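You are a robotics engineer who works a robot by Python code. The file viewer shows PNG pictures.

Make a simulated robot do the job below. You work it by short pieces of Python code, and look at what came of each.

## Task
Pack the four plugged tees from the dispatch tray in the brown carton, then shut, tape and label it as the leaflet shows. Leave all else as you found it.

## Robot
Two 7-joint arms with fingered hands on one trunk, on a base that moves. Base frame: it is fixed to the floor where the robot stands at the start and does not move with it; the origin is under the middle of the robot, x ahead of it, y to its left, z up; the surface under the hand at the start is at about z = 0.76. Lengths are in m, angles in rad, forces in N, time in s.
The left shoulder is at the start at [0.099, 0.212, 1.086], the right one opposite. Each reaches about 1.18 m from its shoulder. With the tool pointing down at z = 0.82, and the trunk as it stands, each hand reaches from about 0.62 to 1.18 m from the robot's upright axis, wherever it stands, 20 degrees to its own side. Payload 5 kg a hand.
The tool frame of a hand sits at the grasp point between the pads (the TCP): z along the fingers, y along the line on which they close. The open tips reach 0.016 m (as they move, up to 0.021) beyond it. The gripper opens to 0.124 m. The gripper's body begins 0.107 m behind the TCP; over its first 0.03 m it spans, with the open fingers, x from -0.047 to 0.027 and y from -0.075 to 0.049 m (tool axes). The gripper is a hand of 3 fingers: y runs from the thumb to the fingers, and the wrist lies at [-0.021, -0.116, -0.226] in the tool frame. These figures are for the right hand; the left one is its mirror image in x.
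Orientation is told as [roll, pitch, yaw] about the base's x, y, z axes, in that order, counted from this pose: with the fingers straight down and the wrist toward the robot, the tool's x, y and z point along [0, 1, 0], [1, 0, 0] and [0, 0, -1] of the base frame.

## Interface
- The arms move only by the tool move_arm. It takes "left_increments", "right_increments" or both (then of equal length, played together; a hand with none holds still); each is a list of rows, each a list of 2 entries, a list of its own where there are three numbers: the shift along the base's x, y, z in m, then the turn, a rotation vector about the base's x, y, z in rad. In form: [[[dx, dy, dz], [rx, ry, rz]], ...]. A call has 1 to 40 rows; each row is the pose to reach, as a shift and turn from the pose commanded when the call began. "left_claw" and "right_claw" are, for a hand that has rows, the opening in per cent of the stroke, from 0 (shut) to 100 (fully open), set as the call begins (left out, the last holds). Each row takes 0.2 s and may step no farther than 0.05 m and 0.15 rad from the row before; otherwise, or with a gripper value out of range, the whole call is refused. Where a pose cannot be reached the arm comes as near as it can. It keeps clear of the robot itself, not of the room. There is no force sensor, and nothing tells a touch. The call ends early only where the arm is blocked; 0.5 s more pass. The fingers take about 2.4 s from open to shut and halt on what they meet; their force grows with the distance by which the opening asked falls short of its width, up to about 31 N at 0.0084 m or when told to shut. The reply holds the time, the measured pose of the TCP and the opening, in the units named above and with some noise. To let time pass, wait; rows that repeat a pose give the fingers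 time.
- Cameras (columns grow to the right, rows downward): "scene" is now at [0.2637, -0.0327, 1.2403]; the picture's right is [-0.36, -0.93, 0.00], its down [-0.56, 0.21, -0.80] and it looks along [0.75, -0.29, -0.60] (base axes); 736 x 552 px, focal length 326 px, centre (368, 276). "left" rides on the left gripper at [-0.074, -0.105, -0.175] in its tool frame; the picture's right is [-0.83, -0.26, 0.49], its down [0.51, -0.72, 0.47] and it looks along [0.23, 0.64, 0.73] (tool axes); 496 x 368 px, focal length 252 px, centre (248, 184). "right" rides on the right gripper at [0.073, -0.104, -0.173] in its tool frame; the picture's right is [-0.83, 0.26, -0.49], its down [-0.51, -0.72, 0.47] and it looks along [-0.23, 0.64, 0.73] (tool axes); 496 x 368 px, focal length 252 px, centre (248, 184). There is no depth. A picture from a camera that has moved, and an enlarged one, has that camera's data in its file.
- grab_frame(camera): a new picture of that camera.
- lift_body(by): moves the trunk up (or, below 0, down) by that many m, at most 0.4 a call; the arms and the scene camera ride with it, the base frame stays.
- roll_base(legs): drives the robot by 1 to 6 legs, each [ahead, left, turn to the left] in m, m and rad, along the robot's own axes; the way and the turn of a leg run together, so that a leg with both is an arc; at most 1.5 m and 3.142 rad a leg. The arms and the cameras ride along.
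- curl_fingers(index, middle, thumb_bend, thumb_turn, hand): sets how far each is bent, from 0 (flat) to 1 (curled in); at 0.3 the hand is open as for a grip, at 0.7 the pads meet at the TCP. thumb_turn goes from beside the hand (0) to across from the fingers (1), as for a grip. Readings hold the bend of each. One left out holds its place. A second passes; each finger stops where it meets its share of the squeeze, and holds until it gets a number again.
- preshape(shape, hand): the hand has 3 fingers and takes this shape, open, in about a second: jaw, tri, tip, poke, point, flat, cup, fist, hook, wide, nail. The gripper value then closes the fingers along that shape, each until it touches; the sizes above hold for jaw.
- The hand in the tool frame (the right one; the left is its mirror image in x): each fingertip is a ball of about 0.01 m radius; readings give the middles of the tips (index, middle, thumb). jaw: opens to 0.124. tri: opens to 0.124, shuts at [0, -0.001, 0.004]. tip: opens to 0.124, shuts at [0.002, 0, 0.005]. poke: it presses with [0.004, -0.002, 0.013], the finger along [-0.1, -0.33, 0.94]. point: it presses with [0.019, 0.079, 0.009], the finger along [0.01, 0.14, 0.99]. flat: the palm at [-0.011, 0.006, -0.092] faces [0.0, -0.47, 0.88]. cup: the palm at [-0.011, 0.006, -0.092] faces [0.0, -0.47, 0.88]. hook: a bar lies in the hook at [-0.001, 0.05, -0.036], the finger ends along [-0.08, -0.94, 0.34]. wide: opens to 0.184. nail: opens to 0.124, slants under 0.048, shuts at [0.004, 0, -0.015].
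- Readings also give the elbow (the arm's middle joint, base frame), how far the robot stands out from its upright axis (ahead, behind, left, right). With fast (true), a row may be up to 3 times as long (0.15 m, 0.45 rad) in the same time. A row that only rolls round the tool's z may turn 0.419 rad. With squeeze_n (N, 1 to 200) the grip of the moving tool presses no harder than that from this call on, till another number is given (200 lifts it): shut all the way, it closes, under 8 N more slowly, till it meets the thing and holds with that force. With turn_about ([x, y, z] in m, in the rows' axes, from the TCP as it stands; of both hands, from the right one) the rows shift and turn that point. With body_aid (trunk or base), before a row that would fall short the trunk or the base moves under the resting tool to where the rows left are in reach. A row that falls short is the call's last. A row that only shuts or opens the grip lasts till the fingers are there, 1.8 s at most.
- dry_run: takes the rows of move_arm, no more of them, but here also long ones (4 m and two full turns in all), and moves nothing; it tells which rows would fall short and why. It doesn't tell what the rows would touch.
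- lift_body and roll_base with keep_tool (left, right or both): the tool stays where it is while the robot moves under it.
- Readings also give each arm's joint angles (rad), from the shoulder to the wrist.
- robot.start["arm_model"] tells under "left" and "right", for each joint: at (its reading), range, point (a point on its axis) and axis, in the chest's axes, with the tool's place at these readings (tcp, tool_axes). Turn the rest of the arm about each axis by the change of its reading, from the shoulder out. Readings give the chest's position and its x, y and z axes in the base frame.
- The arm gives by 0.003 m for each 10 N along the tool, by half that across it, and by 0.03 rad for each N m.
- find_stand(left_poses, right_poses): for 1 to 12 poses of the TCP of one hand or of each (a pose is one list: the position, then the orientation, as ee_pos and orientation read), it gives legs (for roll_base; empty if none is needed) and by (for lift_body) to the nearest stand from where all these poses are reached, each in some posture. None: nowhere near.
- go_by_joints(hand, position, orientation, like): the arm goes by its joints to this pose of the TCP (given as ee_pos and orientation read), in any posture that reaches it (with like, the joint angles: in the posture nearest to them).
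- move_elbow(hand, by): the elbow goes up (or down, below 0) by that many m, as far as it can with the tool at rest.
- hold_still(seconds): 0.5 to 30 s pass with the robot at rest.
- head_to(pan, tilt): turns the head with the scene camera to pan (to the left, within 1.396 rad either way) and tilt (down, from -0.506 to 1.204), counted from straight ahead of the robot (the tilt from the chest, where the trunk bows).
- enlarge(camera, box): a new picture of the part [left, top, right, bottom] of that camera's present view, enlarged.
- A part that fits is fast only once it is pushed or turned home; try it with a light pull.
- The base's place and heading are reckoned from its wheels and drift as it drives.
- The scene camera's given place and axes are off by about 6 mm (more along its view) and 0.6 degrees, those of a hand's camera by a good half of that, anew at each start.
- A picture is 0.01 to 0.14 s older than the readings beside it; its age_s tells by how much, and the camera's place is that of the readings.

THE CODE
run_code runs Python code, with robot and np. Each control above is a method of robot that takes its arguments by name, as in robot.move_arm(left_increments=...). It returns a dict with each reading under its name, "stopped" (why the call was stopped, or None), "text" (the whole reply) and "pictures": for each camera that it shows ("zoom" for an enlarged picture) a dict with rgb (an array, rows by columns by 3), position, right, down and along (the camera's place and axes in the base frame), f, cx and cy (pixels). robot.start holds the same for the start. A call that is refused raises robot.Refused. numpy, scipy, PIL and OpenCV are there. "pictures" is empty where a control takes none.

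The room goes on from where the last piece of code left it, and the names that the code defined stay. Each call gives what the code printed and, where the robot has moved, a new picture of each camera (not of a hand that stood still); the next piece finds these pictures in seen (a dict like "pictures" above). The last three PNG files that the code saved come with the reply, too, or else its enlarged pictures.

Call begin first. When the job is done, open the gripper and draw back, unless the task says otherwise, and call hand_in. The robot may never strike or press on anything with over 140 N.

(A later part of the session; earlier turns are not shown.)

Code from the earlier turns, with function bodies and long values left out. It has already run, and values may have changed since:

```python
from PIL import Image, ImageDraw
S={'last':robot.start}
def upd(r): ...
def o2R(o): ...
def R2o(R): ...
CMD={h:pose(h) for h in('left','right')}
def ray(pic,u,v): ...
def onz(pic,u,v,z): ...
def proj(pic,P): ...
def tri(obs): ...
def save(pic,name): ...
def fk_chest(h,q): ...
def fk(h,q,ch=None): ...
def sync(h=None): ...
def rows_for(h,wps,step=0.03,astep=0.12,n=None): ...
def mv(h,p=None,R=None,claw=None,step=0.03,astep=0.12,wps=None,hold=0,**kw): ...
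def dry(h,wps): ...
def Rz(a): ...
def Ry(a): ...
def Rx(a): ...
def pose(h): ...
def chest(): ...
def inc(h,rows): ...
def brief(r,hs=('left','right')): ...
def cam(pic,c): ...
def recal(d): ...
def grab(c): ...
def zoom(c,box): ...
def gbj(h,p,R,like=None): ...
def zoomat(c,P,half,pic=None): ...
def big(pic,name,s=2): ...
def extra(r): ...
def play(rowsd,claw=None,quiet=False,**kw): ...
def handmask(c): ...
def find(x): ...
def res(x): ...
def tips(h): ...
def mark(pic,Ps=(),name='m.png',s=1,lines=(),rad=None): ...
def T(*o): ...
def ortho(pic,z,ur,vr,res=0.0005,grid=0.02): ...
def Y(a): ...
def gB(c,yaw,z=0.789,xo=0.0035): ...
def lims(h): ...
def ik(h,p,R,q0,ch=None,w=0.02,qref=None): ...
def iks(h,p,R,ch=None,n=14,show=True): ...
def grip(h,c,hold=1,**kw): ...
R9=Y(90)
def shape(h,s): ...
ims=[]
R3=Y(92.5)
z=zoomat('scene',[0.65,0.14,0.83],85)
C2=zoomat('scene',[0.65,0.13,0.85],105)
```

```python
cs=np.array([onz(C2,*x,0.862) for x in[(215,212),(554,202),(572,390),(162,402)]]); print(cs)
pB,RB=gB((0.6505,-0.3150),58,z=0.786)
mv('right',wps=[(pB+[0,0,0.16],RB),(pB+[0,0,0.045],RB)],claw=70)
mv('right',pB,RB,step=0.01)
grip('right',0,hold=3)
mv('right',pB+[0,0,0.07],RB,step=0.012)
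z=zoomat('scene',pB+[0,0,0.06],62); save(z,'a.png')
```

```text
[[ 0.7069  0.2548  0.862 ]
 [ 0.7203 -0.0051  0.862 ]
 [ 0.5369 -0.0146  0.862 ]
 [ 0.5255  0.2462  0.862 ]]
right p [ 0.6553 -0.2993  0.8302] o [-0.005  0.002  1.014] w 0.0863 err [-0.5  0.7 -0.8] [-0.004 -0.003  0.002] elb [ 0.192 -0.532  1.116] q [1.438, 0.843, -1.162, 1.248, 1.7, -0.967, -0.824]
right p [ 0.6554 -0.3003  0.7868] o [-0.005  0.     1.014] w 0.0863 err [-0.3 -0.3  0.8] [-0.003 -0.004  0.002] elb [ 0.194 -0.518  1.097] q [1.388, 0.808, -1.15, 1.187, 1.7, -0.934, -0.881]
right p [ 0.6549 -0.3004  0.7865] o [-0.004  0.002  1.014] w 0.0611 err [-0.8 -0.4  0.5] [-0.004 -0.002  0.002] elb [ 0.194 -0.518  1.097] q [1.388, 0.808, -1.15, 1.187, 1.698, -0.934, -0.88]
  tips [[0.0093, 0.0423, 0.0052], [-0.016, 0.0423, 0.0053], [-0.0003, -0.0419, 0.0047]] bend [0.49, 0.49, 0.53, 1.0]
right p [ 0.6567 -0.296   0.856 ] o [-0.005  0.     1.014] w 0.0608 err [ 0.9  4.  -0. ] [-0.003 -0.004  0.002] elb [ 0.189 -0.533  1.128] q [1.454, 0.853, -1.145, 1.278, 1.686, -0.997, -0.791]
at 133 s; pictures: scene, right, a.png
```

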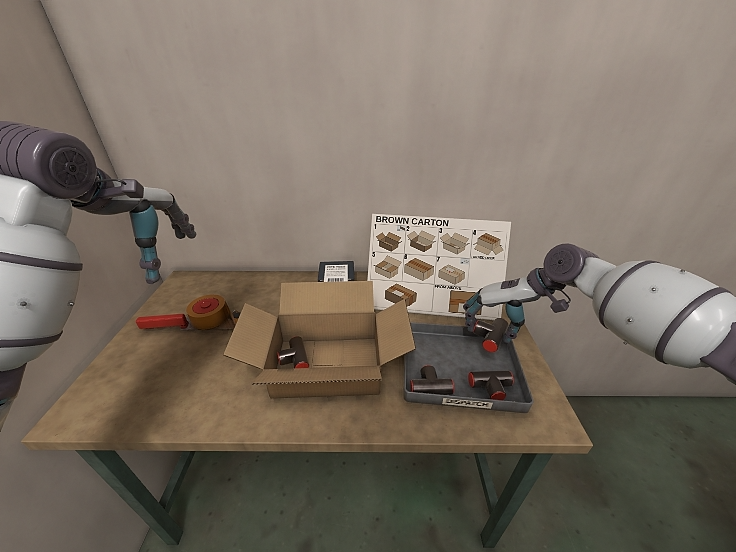

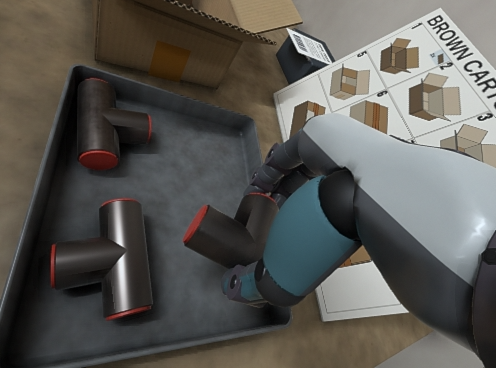

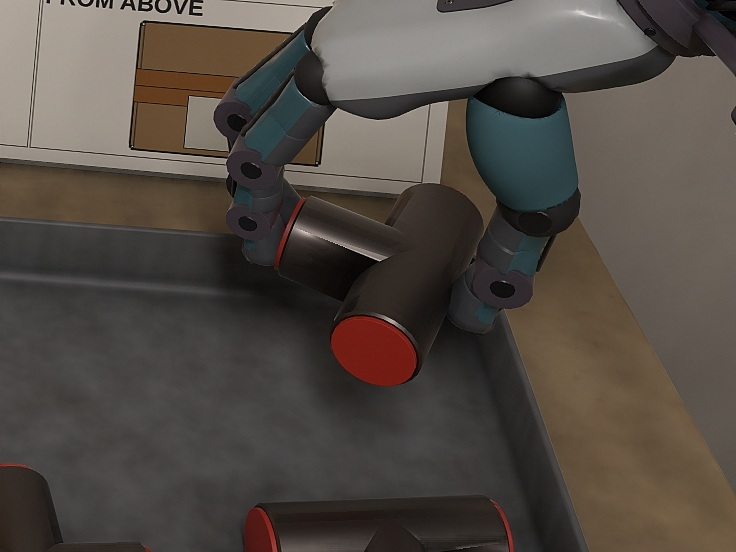

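```python
R3=Y(92.8); q=np.array([0.6545,0.126,0.788])
mv('right',wps=[(pB+[-0.01,0,0.19],RB),([0.64,0.115,0.975],R3),([0.648,0.12,0.86],R3)],step=0.025)
mv('right',wps=[(q+[0,0,0.035],R3),(q,R3)],step=0.009)
grip('right',60,hold=3)
mv('right',wps=[(q+[0,-0.003,0.05],R3),([0.64,0.11,0.98],R3),([0.58,-0.2,1.0],Y(50))],step=0.02)
C2=zoomat('scene',[0.65,0.13,0.85],105); save(C2,'a.png')
pr=grab('right')
ortho(C2,0.785,(0.48,0.78),(-0.05,0.35),0.0005).save('b.png')
```

```text
right p [0.6473 0.1205 0.8598] o [-0.005  0.002  1.616] w 0.0602 err [-0.7  0.5 -0.2] [-0.002 -0.005 -0.004] elb [ 0.328 -0.272  1.113] q [1.581, 0.232, -1.267, 1.026, 1.665, -1.145, -0.991]
right p [0.657  0.1252 0.7918] o [-0.005 -0.006  1.612] w 0.0599 err [ 2.5 -0.8  3.8] [ 0.006 -0.005 -0.008] elb [ 0.32  -0.239  1.087] q [1.524, 0.164, -1.269, 0.871, 1.67, -1.094, -1.117]
right p [0.656  0.1237 0.7897] o [-0.005  0.001  1.614] w 0.0788 err [ 1.5 -2.3  1.7] [-0.001 -0.005 -0.006] elb [ 0.324 -0.237  1.086] q [1.525, 0.161, -1.272, 0.866, 1.667, -1.098, -1.115]
  tips [[0.0091, 0.0526, 0.0042], [-0.0148, 0.0503, 0.0049], [-0.0005, -0.047, 0.0026]] bend [0.43, 0.44, 0.46, 0.99]
right p [ 0.5793 -0.2008  1.0003] o [0.003 0.006 0.875] w 0.0747 err [-0.7 -0.8  0.3] [-0.003  0.006  0.002] elb [ 0.175 -0.571  1.191] q [1.604, 0.969, -1.19, 1.742, 1.48, -1.038, -0.162]
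at 150 s; pictures: scene, right, a.png, b.png
```

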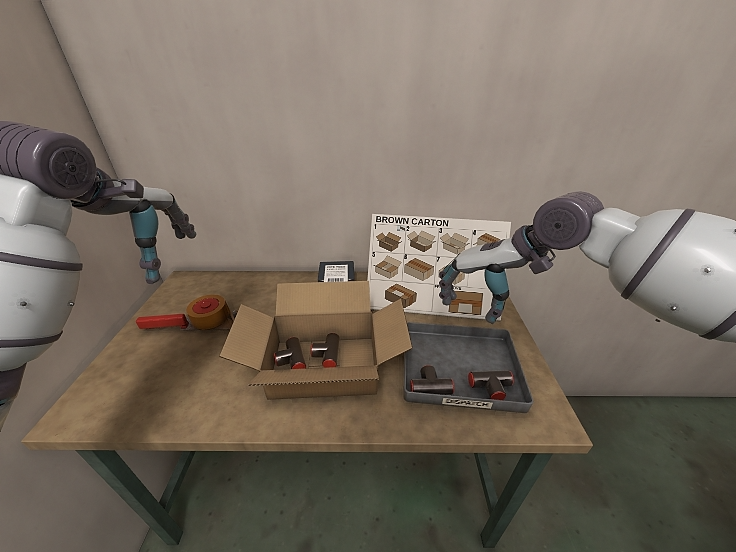

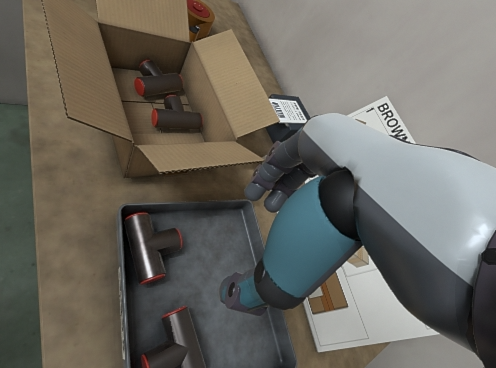

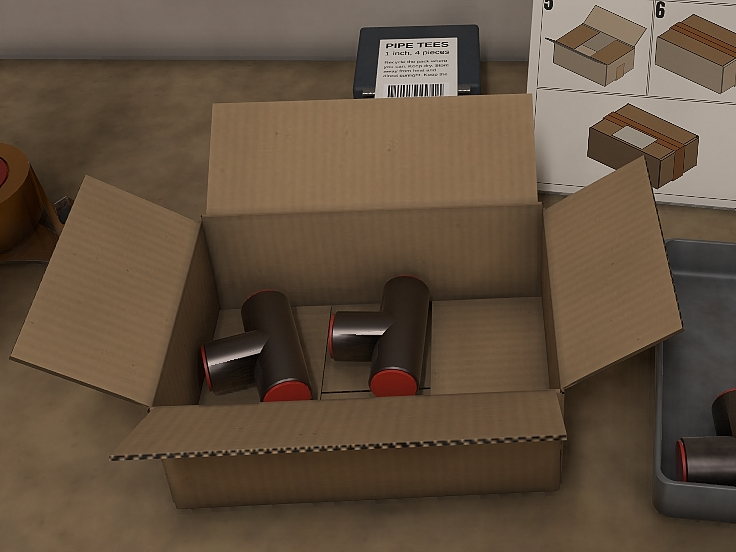

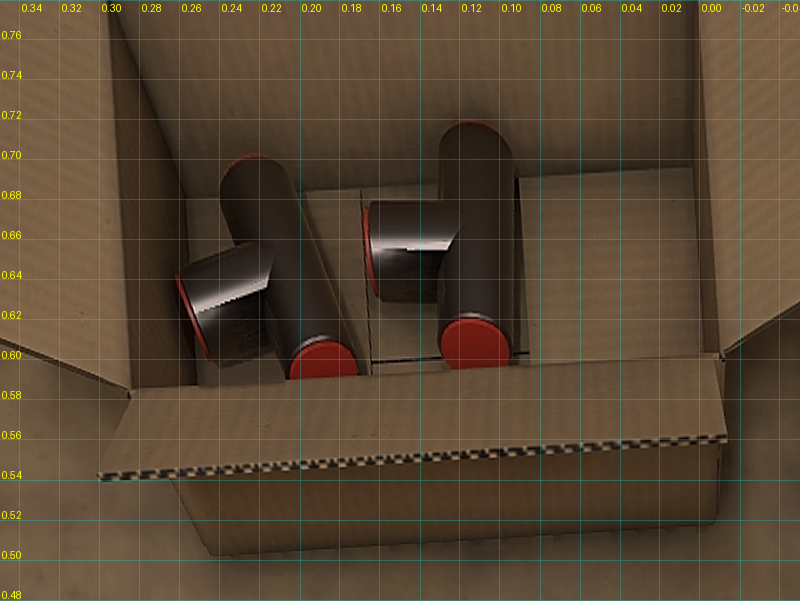

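```python
def YP(y,p): return o2R([0,np.radians(p),np.radians(y)])
RC=YP(3.7,10); pC=np.array([0.5655,-0.2885,0.7875])+0.034*Y(3.7)[:,0]+np.array([0.001,0,0])
mv('right',wps=[(pC+[0,0,0.16],RC),(pC+[0,0,0.045],RC)],claw=46)
mv('right',pC,RC,step=0.01)
z0=zoomat('scene',pC,62); save(z0,'b.png')
grip('right',0,hold=3)
mv('right',pC+[0,0,0.05],RC,step=0.01)
z=zoomat('scene',pC+[0,0,0.04],62); save(z,'a.png')
```

```text
right p [ 0.5646 -0.2548  0.8352] o [-0.002  0.176  0.066] w 0.0565 err [ 0.3 -0.2  2.7] [-0.002  0.001  0.002] elb [ 0.157 -0.566  1.141] q [1.457, 0.955, -1.325, 1.752, 0.909, -1.11, 0.826]
right p [ 0.5646 -0.2532  0.79  ] o [-0.002  0.176  0.066] w 0.0565 err [0.3 1.4 2.5] [-0.002  0.001  0.002] elb [ 0.158 -0.558  1.126] q [1.424, 0.932, -1.356, 1.703, 0.867, -1.047, 0.838]
right p [ 0.5644 -0.2527  0.79  ] o [-0.002  0.175  0.067] w 0.0295 err [0.1 1.9 2.5] [-0.002  0.     0.003] elb [ 0.158 -0.558  1.126] q [1.424, 0.934, -1.356, 1.705, 0.866, -1.044, 0.84]
  tips [[0.008, 0.0249, 0.0052], [-0.0162, 0.0257, 0.0047], [0.0003, -0.0281, 0.004]] bend [0.6, 0.6, 0.59, 1.0]
right p [ 0.5655 -0.2543  0.8395] o [-0.001  0.174  0.064] w 0.0268 err [1.2 0.3 2. ] [-0.001 -0.001 -0.   ] elb [ 0.159 -0.569  1.145] q [1.464, 0.96, -1.318, 1.759, 0.913, -1.115, 0.824]
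at 157 s; pictures: scene, right, b.png, a.png
```

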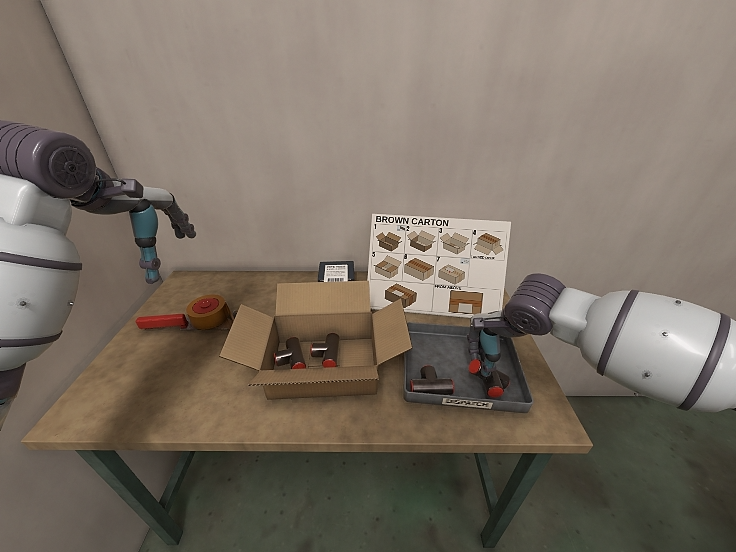

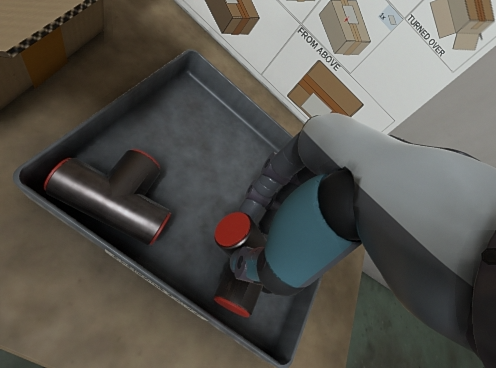

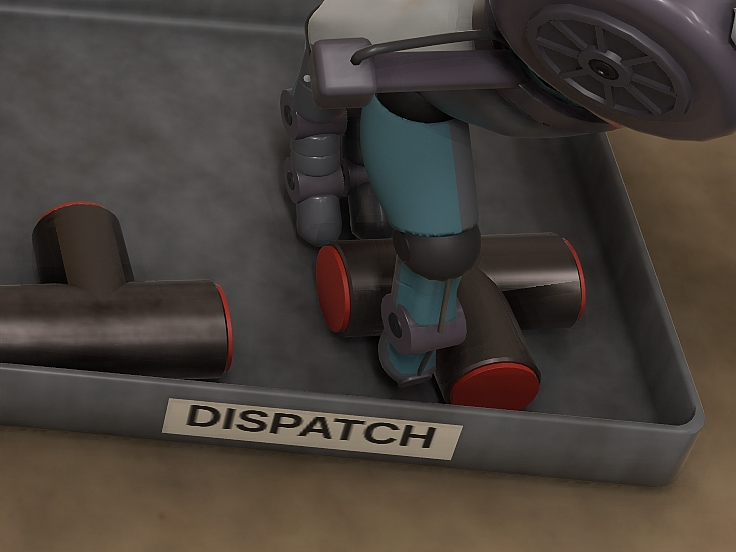

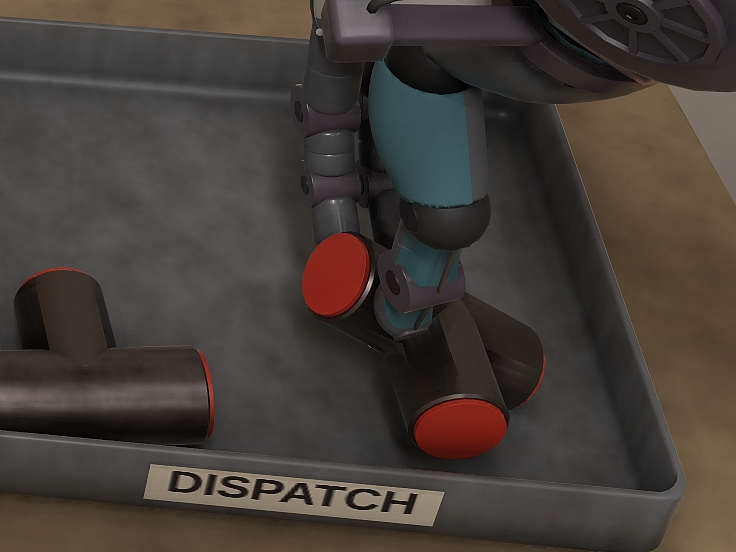

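```python
mv('right',pC+[0.01,0.003,0.012],RC,step=0.008)
mv('right',pC+[0.055,0.003,0.006],RC,step=0.008)
mv('right',pC+[0.055,0.003,0.0],RC,step=0.004)
grip('right',50,hold=3)
mv('right',wps=[(pC+[0.055,0.006,0.06],RC),([0.60,-0.30,0.98],Y(20))],step=0.02)
T2=zoomat('scene',[0.62,-0.25,0.78],75); pr=grab('right')
ortho(pr,0.783,(0.48,0.78),(-0.42,-0.06),0.0004).save('b.png'); ortho(T2,0.783,(0.48,0.78),(-0.42,-0.06),0.0004).save('a.png')
```

```text
right p [ 0.5773 -0.2511  0.8134] o [0.001 0.174 0.064] w 0.0086 err [ 3.   0.4 13.9] [ 0.001 -0.    -0.001] elb [ 0.167 -0.558  1.13 ] q [1.44, 0.918, -1.33, 1.688, 0.897, -1.073, 0.81]
right p [ 0.6203 -0.2503  0.7954] o [-0.001  0.175  0.065] w 0.0 err [1.  1.2 1.9] [-0.001  0.     0.001] elb [ 0.193 -0.529  1.124] q [1.466, 0.845, -1.347, 1.545, 0.923, -1.037, 0.747]
right p [ 0.6199 -0.251   0.7889] o [-0.001  0.175  0.065] w 0.0 err [0.6 0.6 1.4] [-0.001  0.     0.001] elb [ 0.194 -0.527  1.121] q [1.459, 0.841, -1.347, 1.538, 0.918, -1.03, 0.747]
right p [ 0.6201 -0.2509  0.7889] o [-0.001  0.176  0.064] w 0.0618 err [0.8 0.7 1.4] [-0.001  0.001 -0.   ] elb [ 0.194 -0.527  1.121] q [1.461, 0.84, -1.347, 1.538, 0.918, -1.031, 0.747]
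  tips [[0.008, 0.0413, 0.0044], [-0.0151, 0.0405, 0.0051], [-0.0008, -0.0419, 0.0034]] bend [0.5, 0.5, 0.5, 1.0]
right p [ 0.5983 -0.299   0.981 ] o [-0.001 -0.001  0.348] w 0.0626 err [-1.7  1.   1. ] [-0.001 -0.001 -0.001] elb [ 0.13  -0.602  1.199] q [1.588, 1.087, -1.23, 1.775, 1.171, -0.991, 0.38]
at 166 s; pictures: scene, right, b.png, a.png
```

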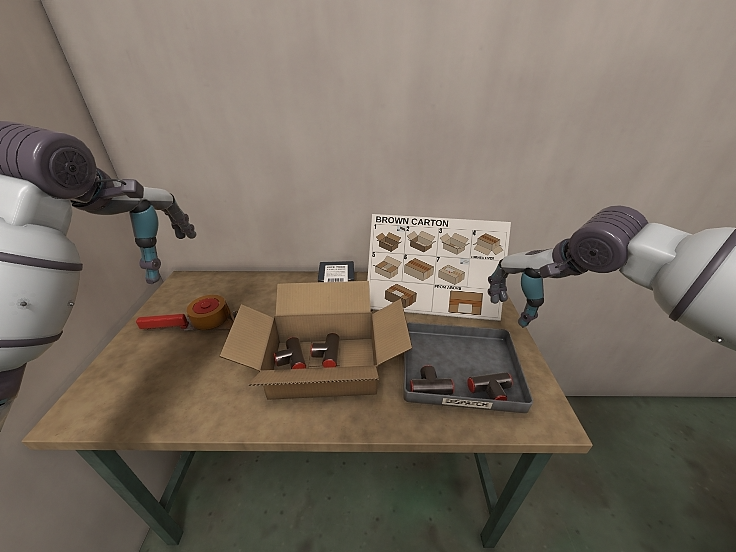

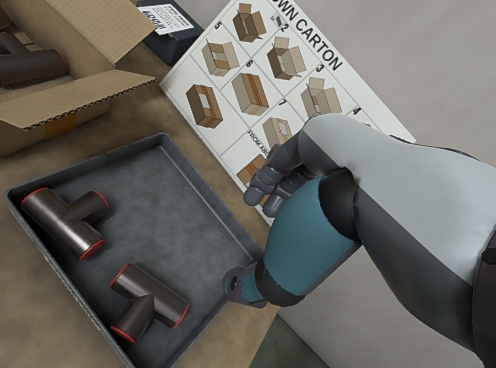

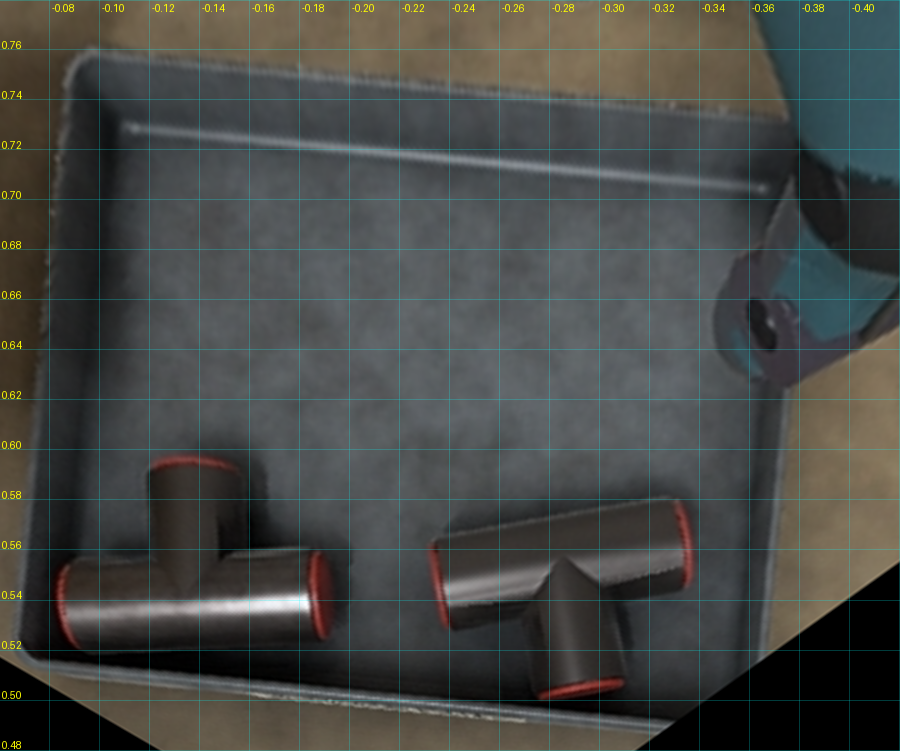

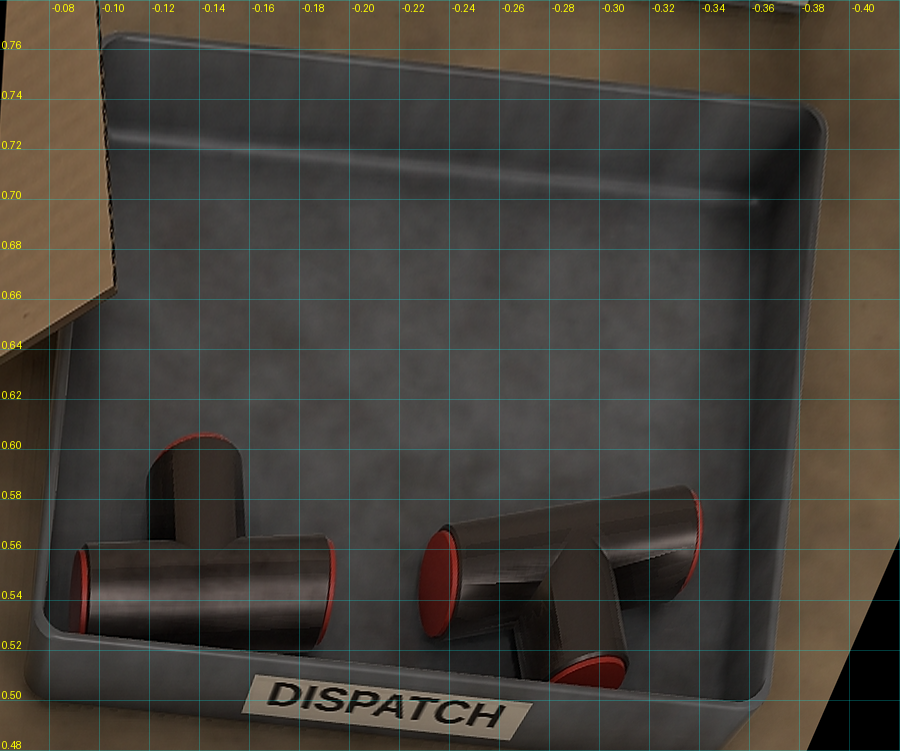

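```python
c0=np.array([0.5545,-0.2845,0.7825]); y0=10
def gR(c,y): return c+0.034*Y(y)[:,0],Y(y)
pC,RC=gR(c0,y0)
c1=np.array([0.635,-0.265,0.7825])
path=[gR(c1,y0)]+[gR(c1,y) for y in np.linspace(y0,115,9)[1:]]
print(dry('right',[(pC,RC)]+path))
mv('right',wps=[(pC+[0,0,0.12],RC),(pC+[0,0,0.045],RC)],claw=46)
mv('right',pC,RC,step=0.01)
grip('right',0,hold=3,squeeze_n=10)
mv('right',wps=path[:1],step=0.01)
z=zoomat('scene',c1,62); save(z,'a.png')
```

```text
every row is in reach
right fingertips at the last pose, as now bent (base frame): [[0.497, -0.386, 0.778], [0.52, -0.382, 0.778], [0.52, -0.466, 0.78]]
right p [ 0.549  -0.2509  0.8288] o [-0.001  0.001  0.174] w 0.0564 err [0.4 0.1 1.3] [-0.001  0.001 -0.001] elb [ 0.121 -0.589  1.14 ] q [1.381, 1.035, -1.316, 1.866, 0.737, -0.929, 0.852]
right p [ 0.5508 -0.2515  0.7869] o [-0.001  0.009  0.173] w 0.0542 err [ 2.2 -0.4  4.4] [-0.003  0.009 -0.002] elb [ 0.123 -0.581  1.12 ] q [1.33, 1.005, -1.321, 1.812, 0.693, -0.883, 0.855]
right p [ 0.5484 -0.249   0.783 ] o [0.001 0.003 0.173] w 0.0332 err [-0.2  2.   0.5] [ 0.     0.003 -0.002] elb [ 0.122 -0.581  1.119] q [1.321, 1.007, -1.321, 1.815, 0.674, -0.876, 0.869]
  tips [[0.0086, 0.0253, 0.0055], [-0.0158, 0.0275, 0.0044], [0.0004, -0.0269, 0.0028]] bend [0.59, 0.59, 0.59, 1.0]
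right p [ 0.6296 -0.2307  0.7835] o [0.003 0.005 0.173] w 0.0324 err [0.5 0.8 1. ] [ 0.002  0.005 -0.002] elb [ 0.176 -0.537  1.11 ] q [1.405, 0.86, -1.344, 1.592, 0.766, -0.855, 0.764]
at 174 s; pictures: scene, right, a.png
```

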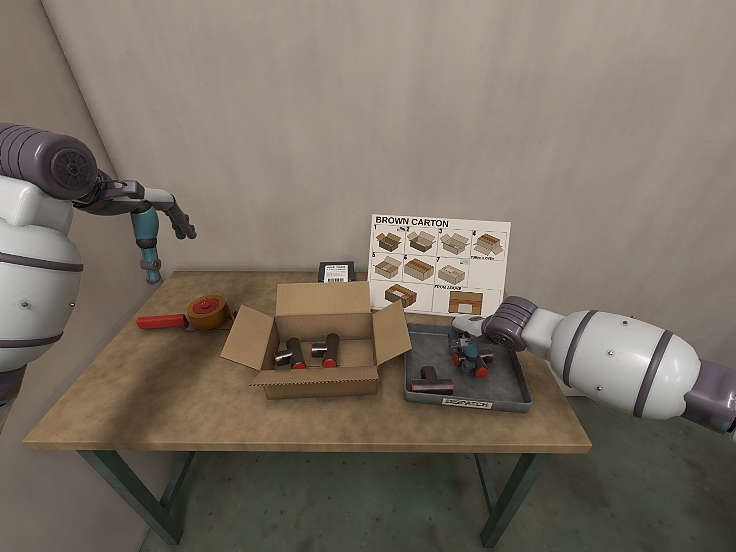

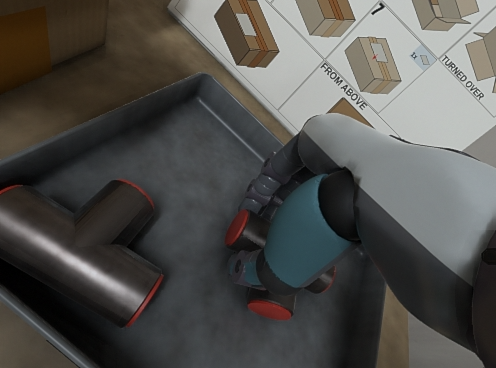

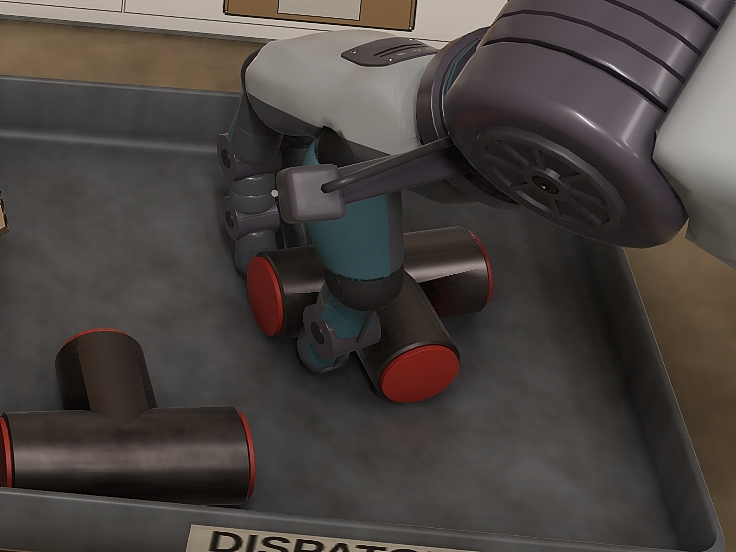

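```python
mv('right',wps=path[1:],step=0.012,astep=0.08)
grip('right',48,hold=3,squeeze_n=200)
p,R=CMD['right']
mv('right',wps=[(p+[0,0,0.08],R),([0.60,-0.32,0.98],Y(20))],step=0.02)
pr=grab('right'); ortho(pr,0.783,(0.48,0.78),(-0.42,-0.06),0.0004).save('b.png')
```

```text
right p [ 0.6044 -0.2778  0.784 ] o [-0.002  0.003  2.007] w 0.0319 err [0.3 1.5 1.5] [-0.002 -0.003 -0.   ] elb [ 0.251 -0.46   1.118] q [1.524, 0.66, -1.316, 0.948, 1.939, -1.478, -1.831]
right p [ 0.6048 -0.2787  0.783 ] o [-0.002  0.003  2.007] w 0.0583 err [0.6 0.7 0.5] [-0.002 -0.003 -0.   ] elb [ 0.251 -0.46   1.118] q [1.522, 0.66, -1.316, 0.948, 1.937, -1.478, -1.831]
  tips [[0.0079, 0.0393, 0.0063], [-0.0164, 0.0408, 0.0046], [-0.0001, -0.0412, 0.0045]] bend [0.5, 0.51, 0.51, 1.0]
right p [ 0.5987 -0.3201  0.9809] o [-0.001  0.004  0.35 ] w 0.0583 err [-1.3 -0.1  0.9] [-0.002  0.003  0.001] elb [ 0.124 -0.612  1.225] q [1.682, 1.121, -1.361, 1.756, 1.227, -0.93, 0.356]
at 185 s; pictures: scene, right, b.png
```

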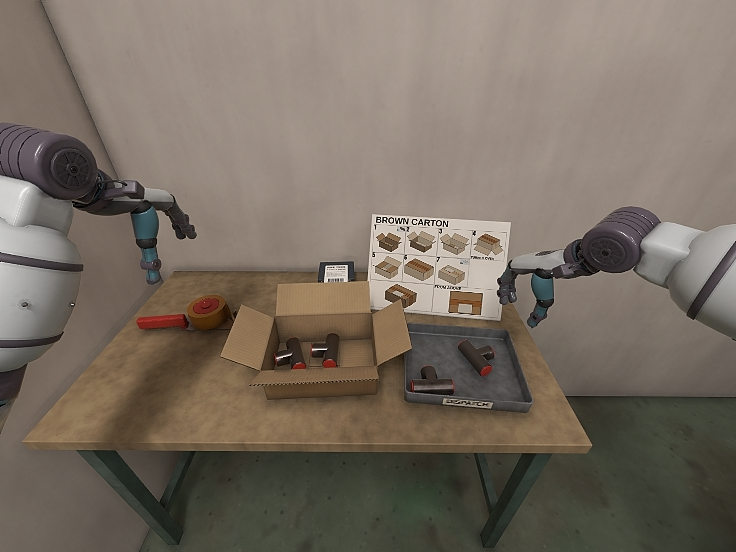

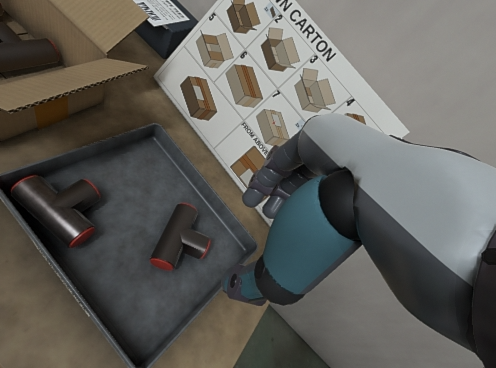

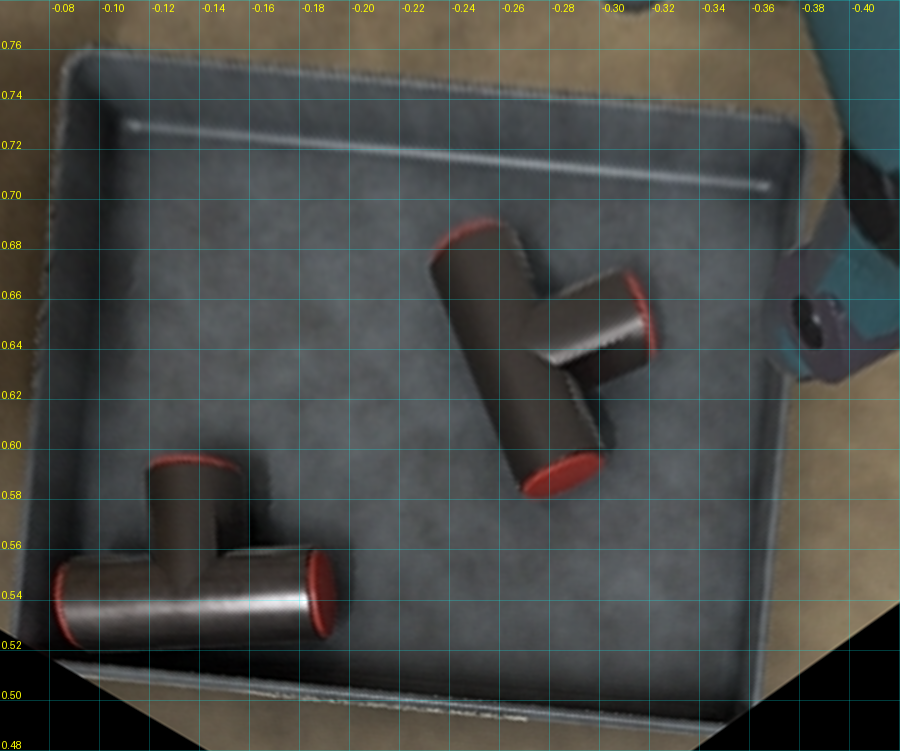

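```python
RC=Y(22); pC=np.array([0.636,-0.267,0.786])+0.0025*RC[:,0]
mv('right',wps=[(pC+[0,0,0.12],RC),(pC+[0,0,0.045],RC)],claw=100)
mv('right',pC,RC,step=0.01,hold=1)
z0=zoomat('scene',pC,62); save(z0,'b.png')
grip('right',0,hold=3)
mv('right',pC+[0,0,0.04],RC,step=0.01)
z=zoomat('scene',pC+[0,0,0.04],62); save(z,'a.png')
```

```text
right p [ 0.6349 -0.2621  0.8323] o [0.003 0.004 0.386] w 0.1231 err [-0.1  2.6  1.3] [0.001 0.005 0.002] elb [ 0.171 -0.559  1.161] q [1.548, 0.939, -1.443, 1.576, 1.082, -0.747, 0.394]
right p [ 0.6346 -0.2647  0.7863] o [0.    0.002 0.385] w 0.1231 err [-0.5  0.   0.3] [-0.001  0.002  0.001] elb [ 0.175 -0.55   1.14 ] q [1.491, 0.911, -1.443, 1.522, 1.049, -0.691, 0.389]
right p [ 0.6345 -0.2648  0.7868] o [0.    0.004 0.385] w 0.1032 err [-0.6 -0.1  0.8] [-0.002  0.004  0.001] elb [ 0.175 -0.55   1.14 ] q [1.492, 0.911, -1.443, 1.522, 1.049, -0.693, 0.389]
  tips [[0.009, 0.0585, 0.0071], [-0.016, 0.0571, 0.0046], [0.0015, -0.057, 0.0033]] bend [0.37, 0.4, 0.38, 0.98]
right p [ 0.6337 -0.2652  0.8283] o [0.002 0.002 0.385] w 0.1021 err [-1.4 -0.5  2.3] [0.001 0.003 0.001] elb [ 0.172 -0.562  1.158] q [1.538, 0.942, -1.436, 1.573, 1.082, -0.742, 0.387]
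at 192 s; pictures: scene, right, b.png, a.png
```

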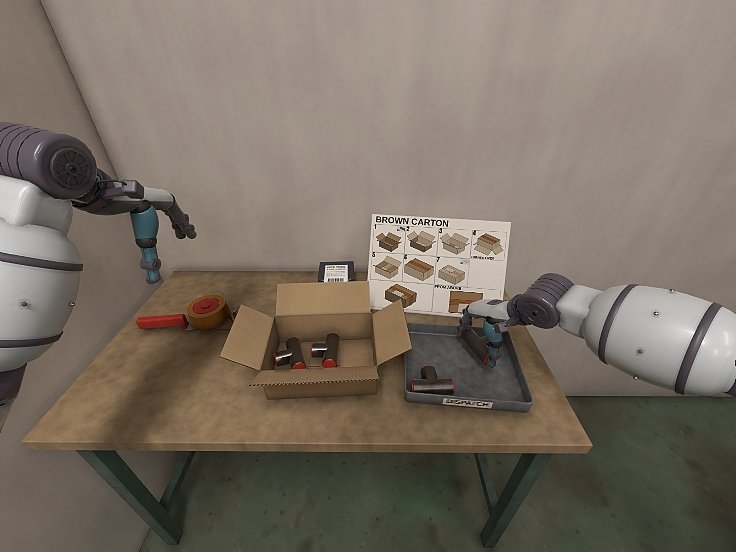

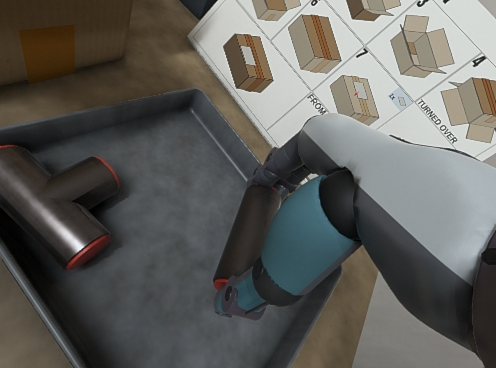

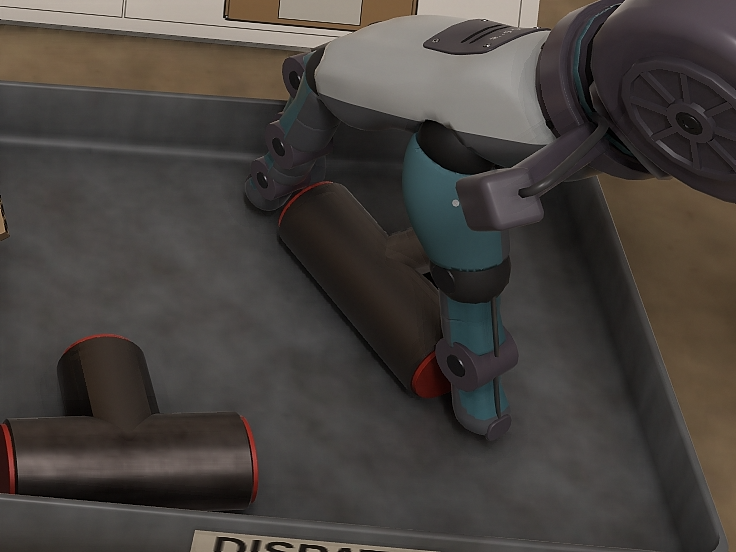

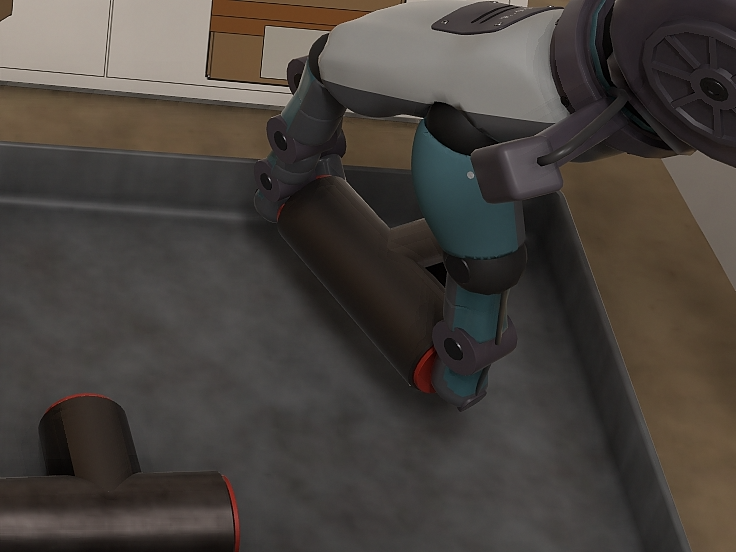

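```python
R3=Y(93); q=np.array([0.555,0.152,0.790])
mv('right',wps=[(pC+[-0.01,0,0.19],RC),([0.58,0.145,0.975],R3),([0.563,0.15,0.87],R3),(q+[0.002,0,0.042],R3)],step=0.022,astep=0.08)
z=zoomat('scene',[0.62,0.13,0.85],85); save(z,'a.png')
```

```text
right p [0.5567 0.1524 0.8329] o [0.001 0.004 1.624] w 0.1021 err [-0.3  0.4  0.9] [-0.004  0.001  0.001] elb [ 0.313 -0.311  1.107] q [1.573, 0.319, -1.422, 1.318, 1.634, -0.995, -0.777]
at 199 s; pictures: scene, right, a.png
```

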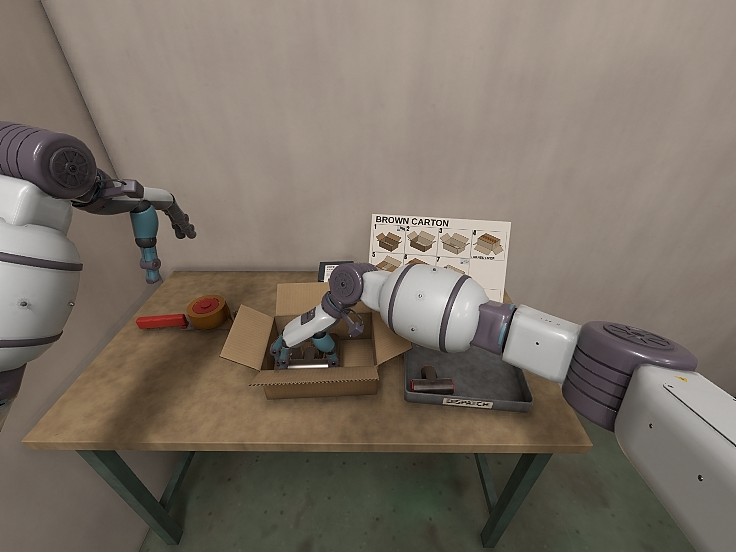

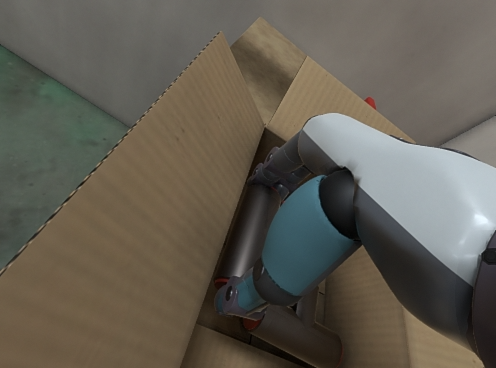

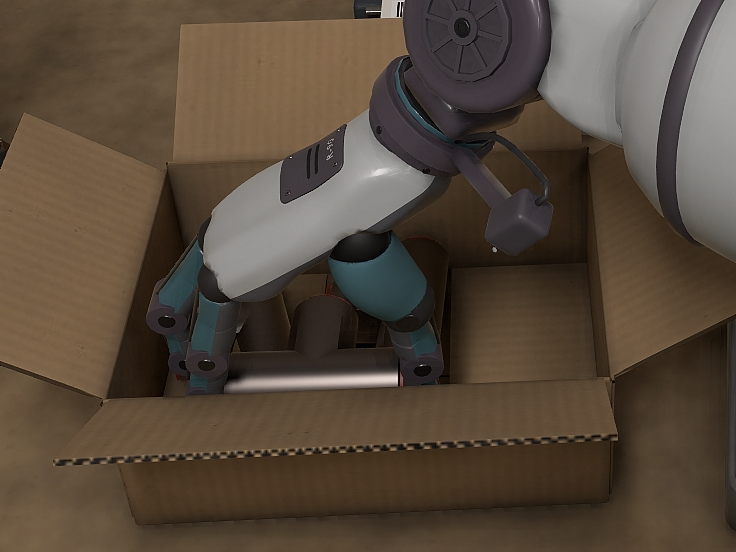

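```python
mv('right',q+[-0.001,0.001,0.0],R3,step=0.007)
grip('right',89,hold=3)
mv('right',wps=[(q+[0.002,0,0.05],R3),([0.58,0.14,0.98],R3),([0.60,-0.12,1.02],Y(80))],step=0.02)
C2=zoomat('scene',[0.65,0.13,0.85],105); save(C2,'a.png')
pr=grab('right'); ortho(pr,0.785,(0.48,0.78),(-0.05,0.35),0.0005).save('b.png')
```

```text
right p [0.5548 0.152  0.7913] o [0.002 0.003 1.617] w 0.1022 err [ 0.8 -1.   1.3] [-0.003  0.002 -0.006] elb [ 0.313 -0.307  1.085] q [1.527, 0.309, -1.435, 1.281, 1.618, -0.955, -0.81]
right p [0.5538 0.1526 0.7911] o [-0.001  0.002  1.625] w 0.1083 err [-0.2 -0.4  1.1] [-0.002 -0.001  0.002] elb [ 0.31  -0.306  1.092] q [1.538, 0.307, -1.45, 1.279, 1.632, -0.948, -0.819]
  tips [[0.0076, 0.0604, 0.0067], [-0.0163, 0.0602, 0.0061], [0.0013, -0.0623, 0.0036]] bend [0.34, 0.37, 0.36, 0.98]
right p [ 0.5988 -0.121   1.0224] o [-0.001  0.005  1.398] w 0.1131 err [-1.2 -1.   2.4] [-0.005 -0.     0.002] elb [ 0.246 -0.503  1.208] q [1.737, 0.77, -1.29, 1.524, 1.806, -1.176, -0.73]
at 208 s; pictures: scene, right, a.png, b.png
```

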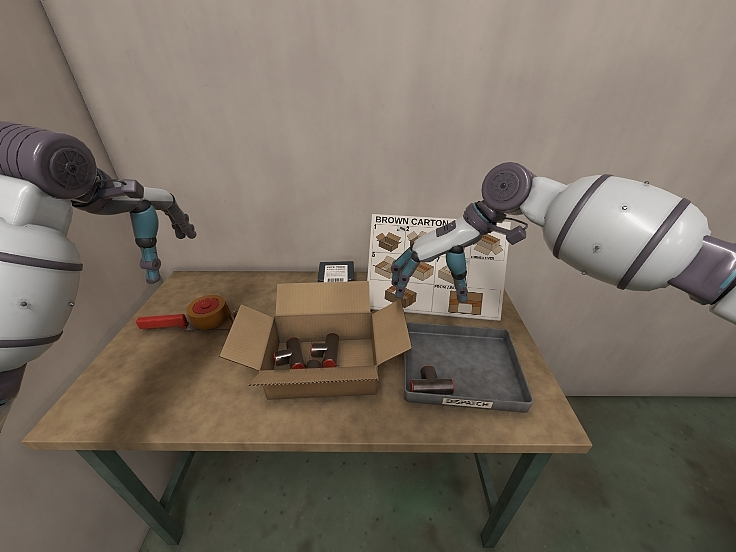

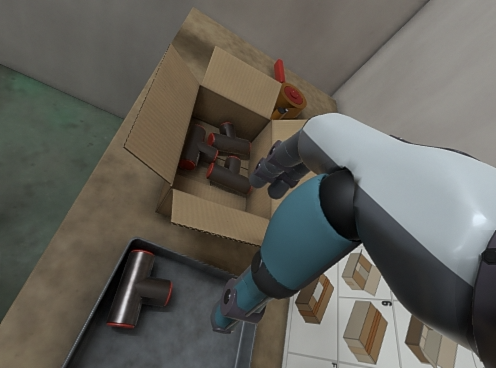

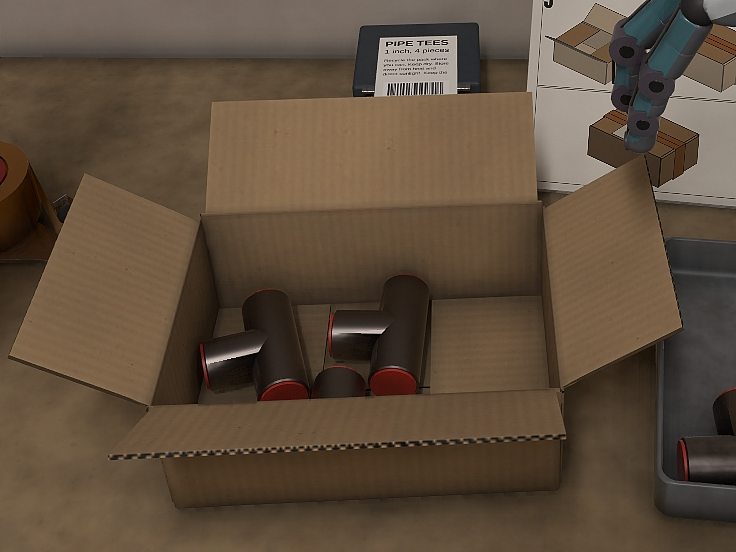

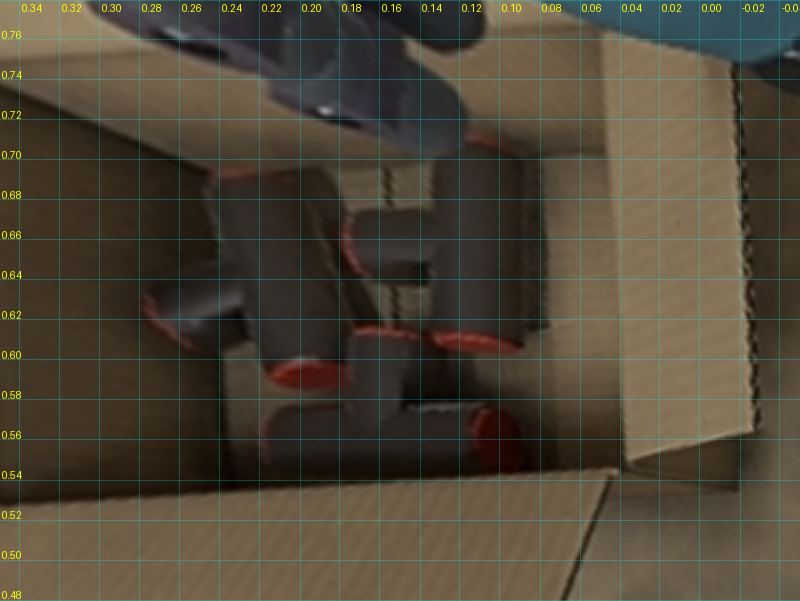

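```python
RD=Y(92); pD=np.array([0.581,-0.1372,0.7825])
mv('right',wps=[(pD+[0,-0.04,0.2],RD),(pD+[0,-0.025,0.08],RD),(pD+[0,0,0.045],RD)],claw=44)
mv('right',pD,RD,step=0.01,hold=1)
z0=zoomat('scene',pD,62); save(z0,'b.png')
grip('right',0,hold=3,squeeze_n=8)
mv('right',wps=[(pD+[0.02,-0.012,0],RD),(pD+[0.06,-0.08,0],RD)],step=0.01)
grip('right',50,hold=3,squeeze_n=200)
p,R=CMD['right']
mv('right',wps=[(p+[0,0,0.08],R),([0.60,-0.32,0.98],Y(20))],step=0.02)
pr=grab('right'); ortho(pr,0.783,(0.48,0.78),(-0.42,-0.06),0.0004).save('a.png')
```

```text
right p [ 0.5798 -0.1376  0.8282] o [-0.     0.003  1.603] w 0.0545 err [-1.2 -0.4  0.7] [-0.003 -0.    -0.003] elb [ 0.234 -0.483  1.121] q [1.513, 0.723, -1.326, 1.375, 1.833, -1.11, -1.141]
right p [ 0.5819 -0.1355  0.7995] o [-0.021 -0.045  1.606] w 0.0545 err [ 0.9  1.7 17. ] [ 0.046 -0.019 -0.   ] elb [ 0.23  -0.48   1.102] q [1.452, 0.703, -1.29, 1.323, 1.854, -1.077, -1.229]
right p [ 0.5824 -0.1331  0.7995] o [-0.023 -0.042  1.608] w 0.0354 err [ 1.4  4.1 17. ] [ 0.043 -0.021  0.002] elb [ 0.231 -0.478  1.098] q [1.454, 0.702, -1.293, 1.325, 1.85, -1.079, -1.223]
  tips [[0.0076, 0.018, 0.0055], [-0.0148, 0.0307, 0.0026], [-0.0001, -0.0311, 0.0025]] bend [0.64, 0.57, 0.57, 1.0]
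right p [ 0.6402 -0.2158  0.7853] o [-0.001 -0.003  1.601] w 0.0327 err [-0.8  1.4  2.8] [ 0.003 -0.001 -0.005] elb [ 0.249 -0.454  1.105] q [1.492, 0.642, -1.267, 1.028, 1.894, -1.216, -1.419]
right p [ 0.6417 -0.2166  0.7838] o [-0.002  0.003  1.604] w 0.0626 err [0.7 0.6 1.3] [-0.003 -0.002 -0.002] elb [ 0.249 -0.454  1.105] q [1.492, 0.642, -1.269, 1.025, 1.892, -1.215, -1.422]
  tips [[0.0083, 0.041, 0.0051], [-0.0153, 0.0408, 0.0047], [0.0004, -0.0422, 0.004]] bend [0.5, 0.5, 0.5, 1.0]
right p [ 0.5995 -0.3196  0.9804] o [0.004 0.002 0.348] w 0.0626 err [-0.5  0.4  0.4] [ 0.003  0.003 -0.001] elb [ 0.121 -0.61   1.216] q [1.677, 1.122, -1.342, 1.756, 1.232, -0.937, 0.353]
at 222 s; pictures: scene, right, b.png, a.png
```

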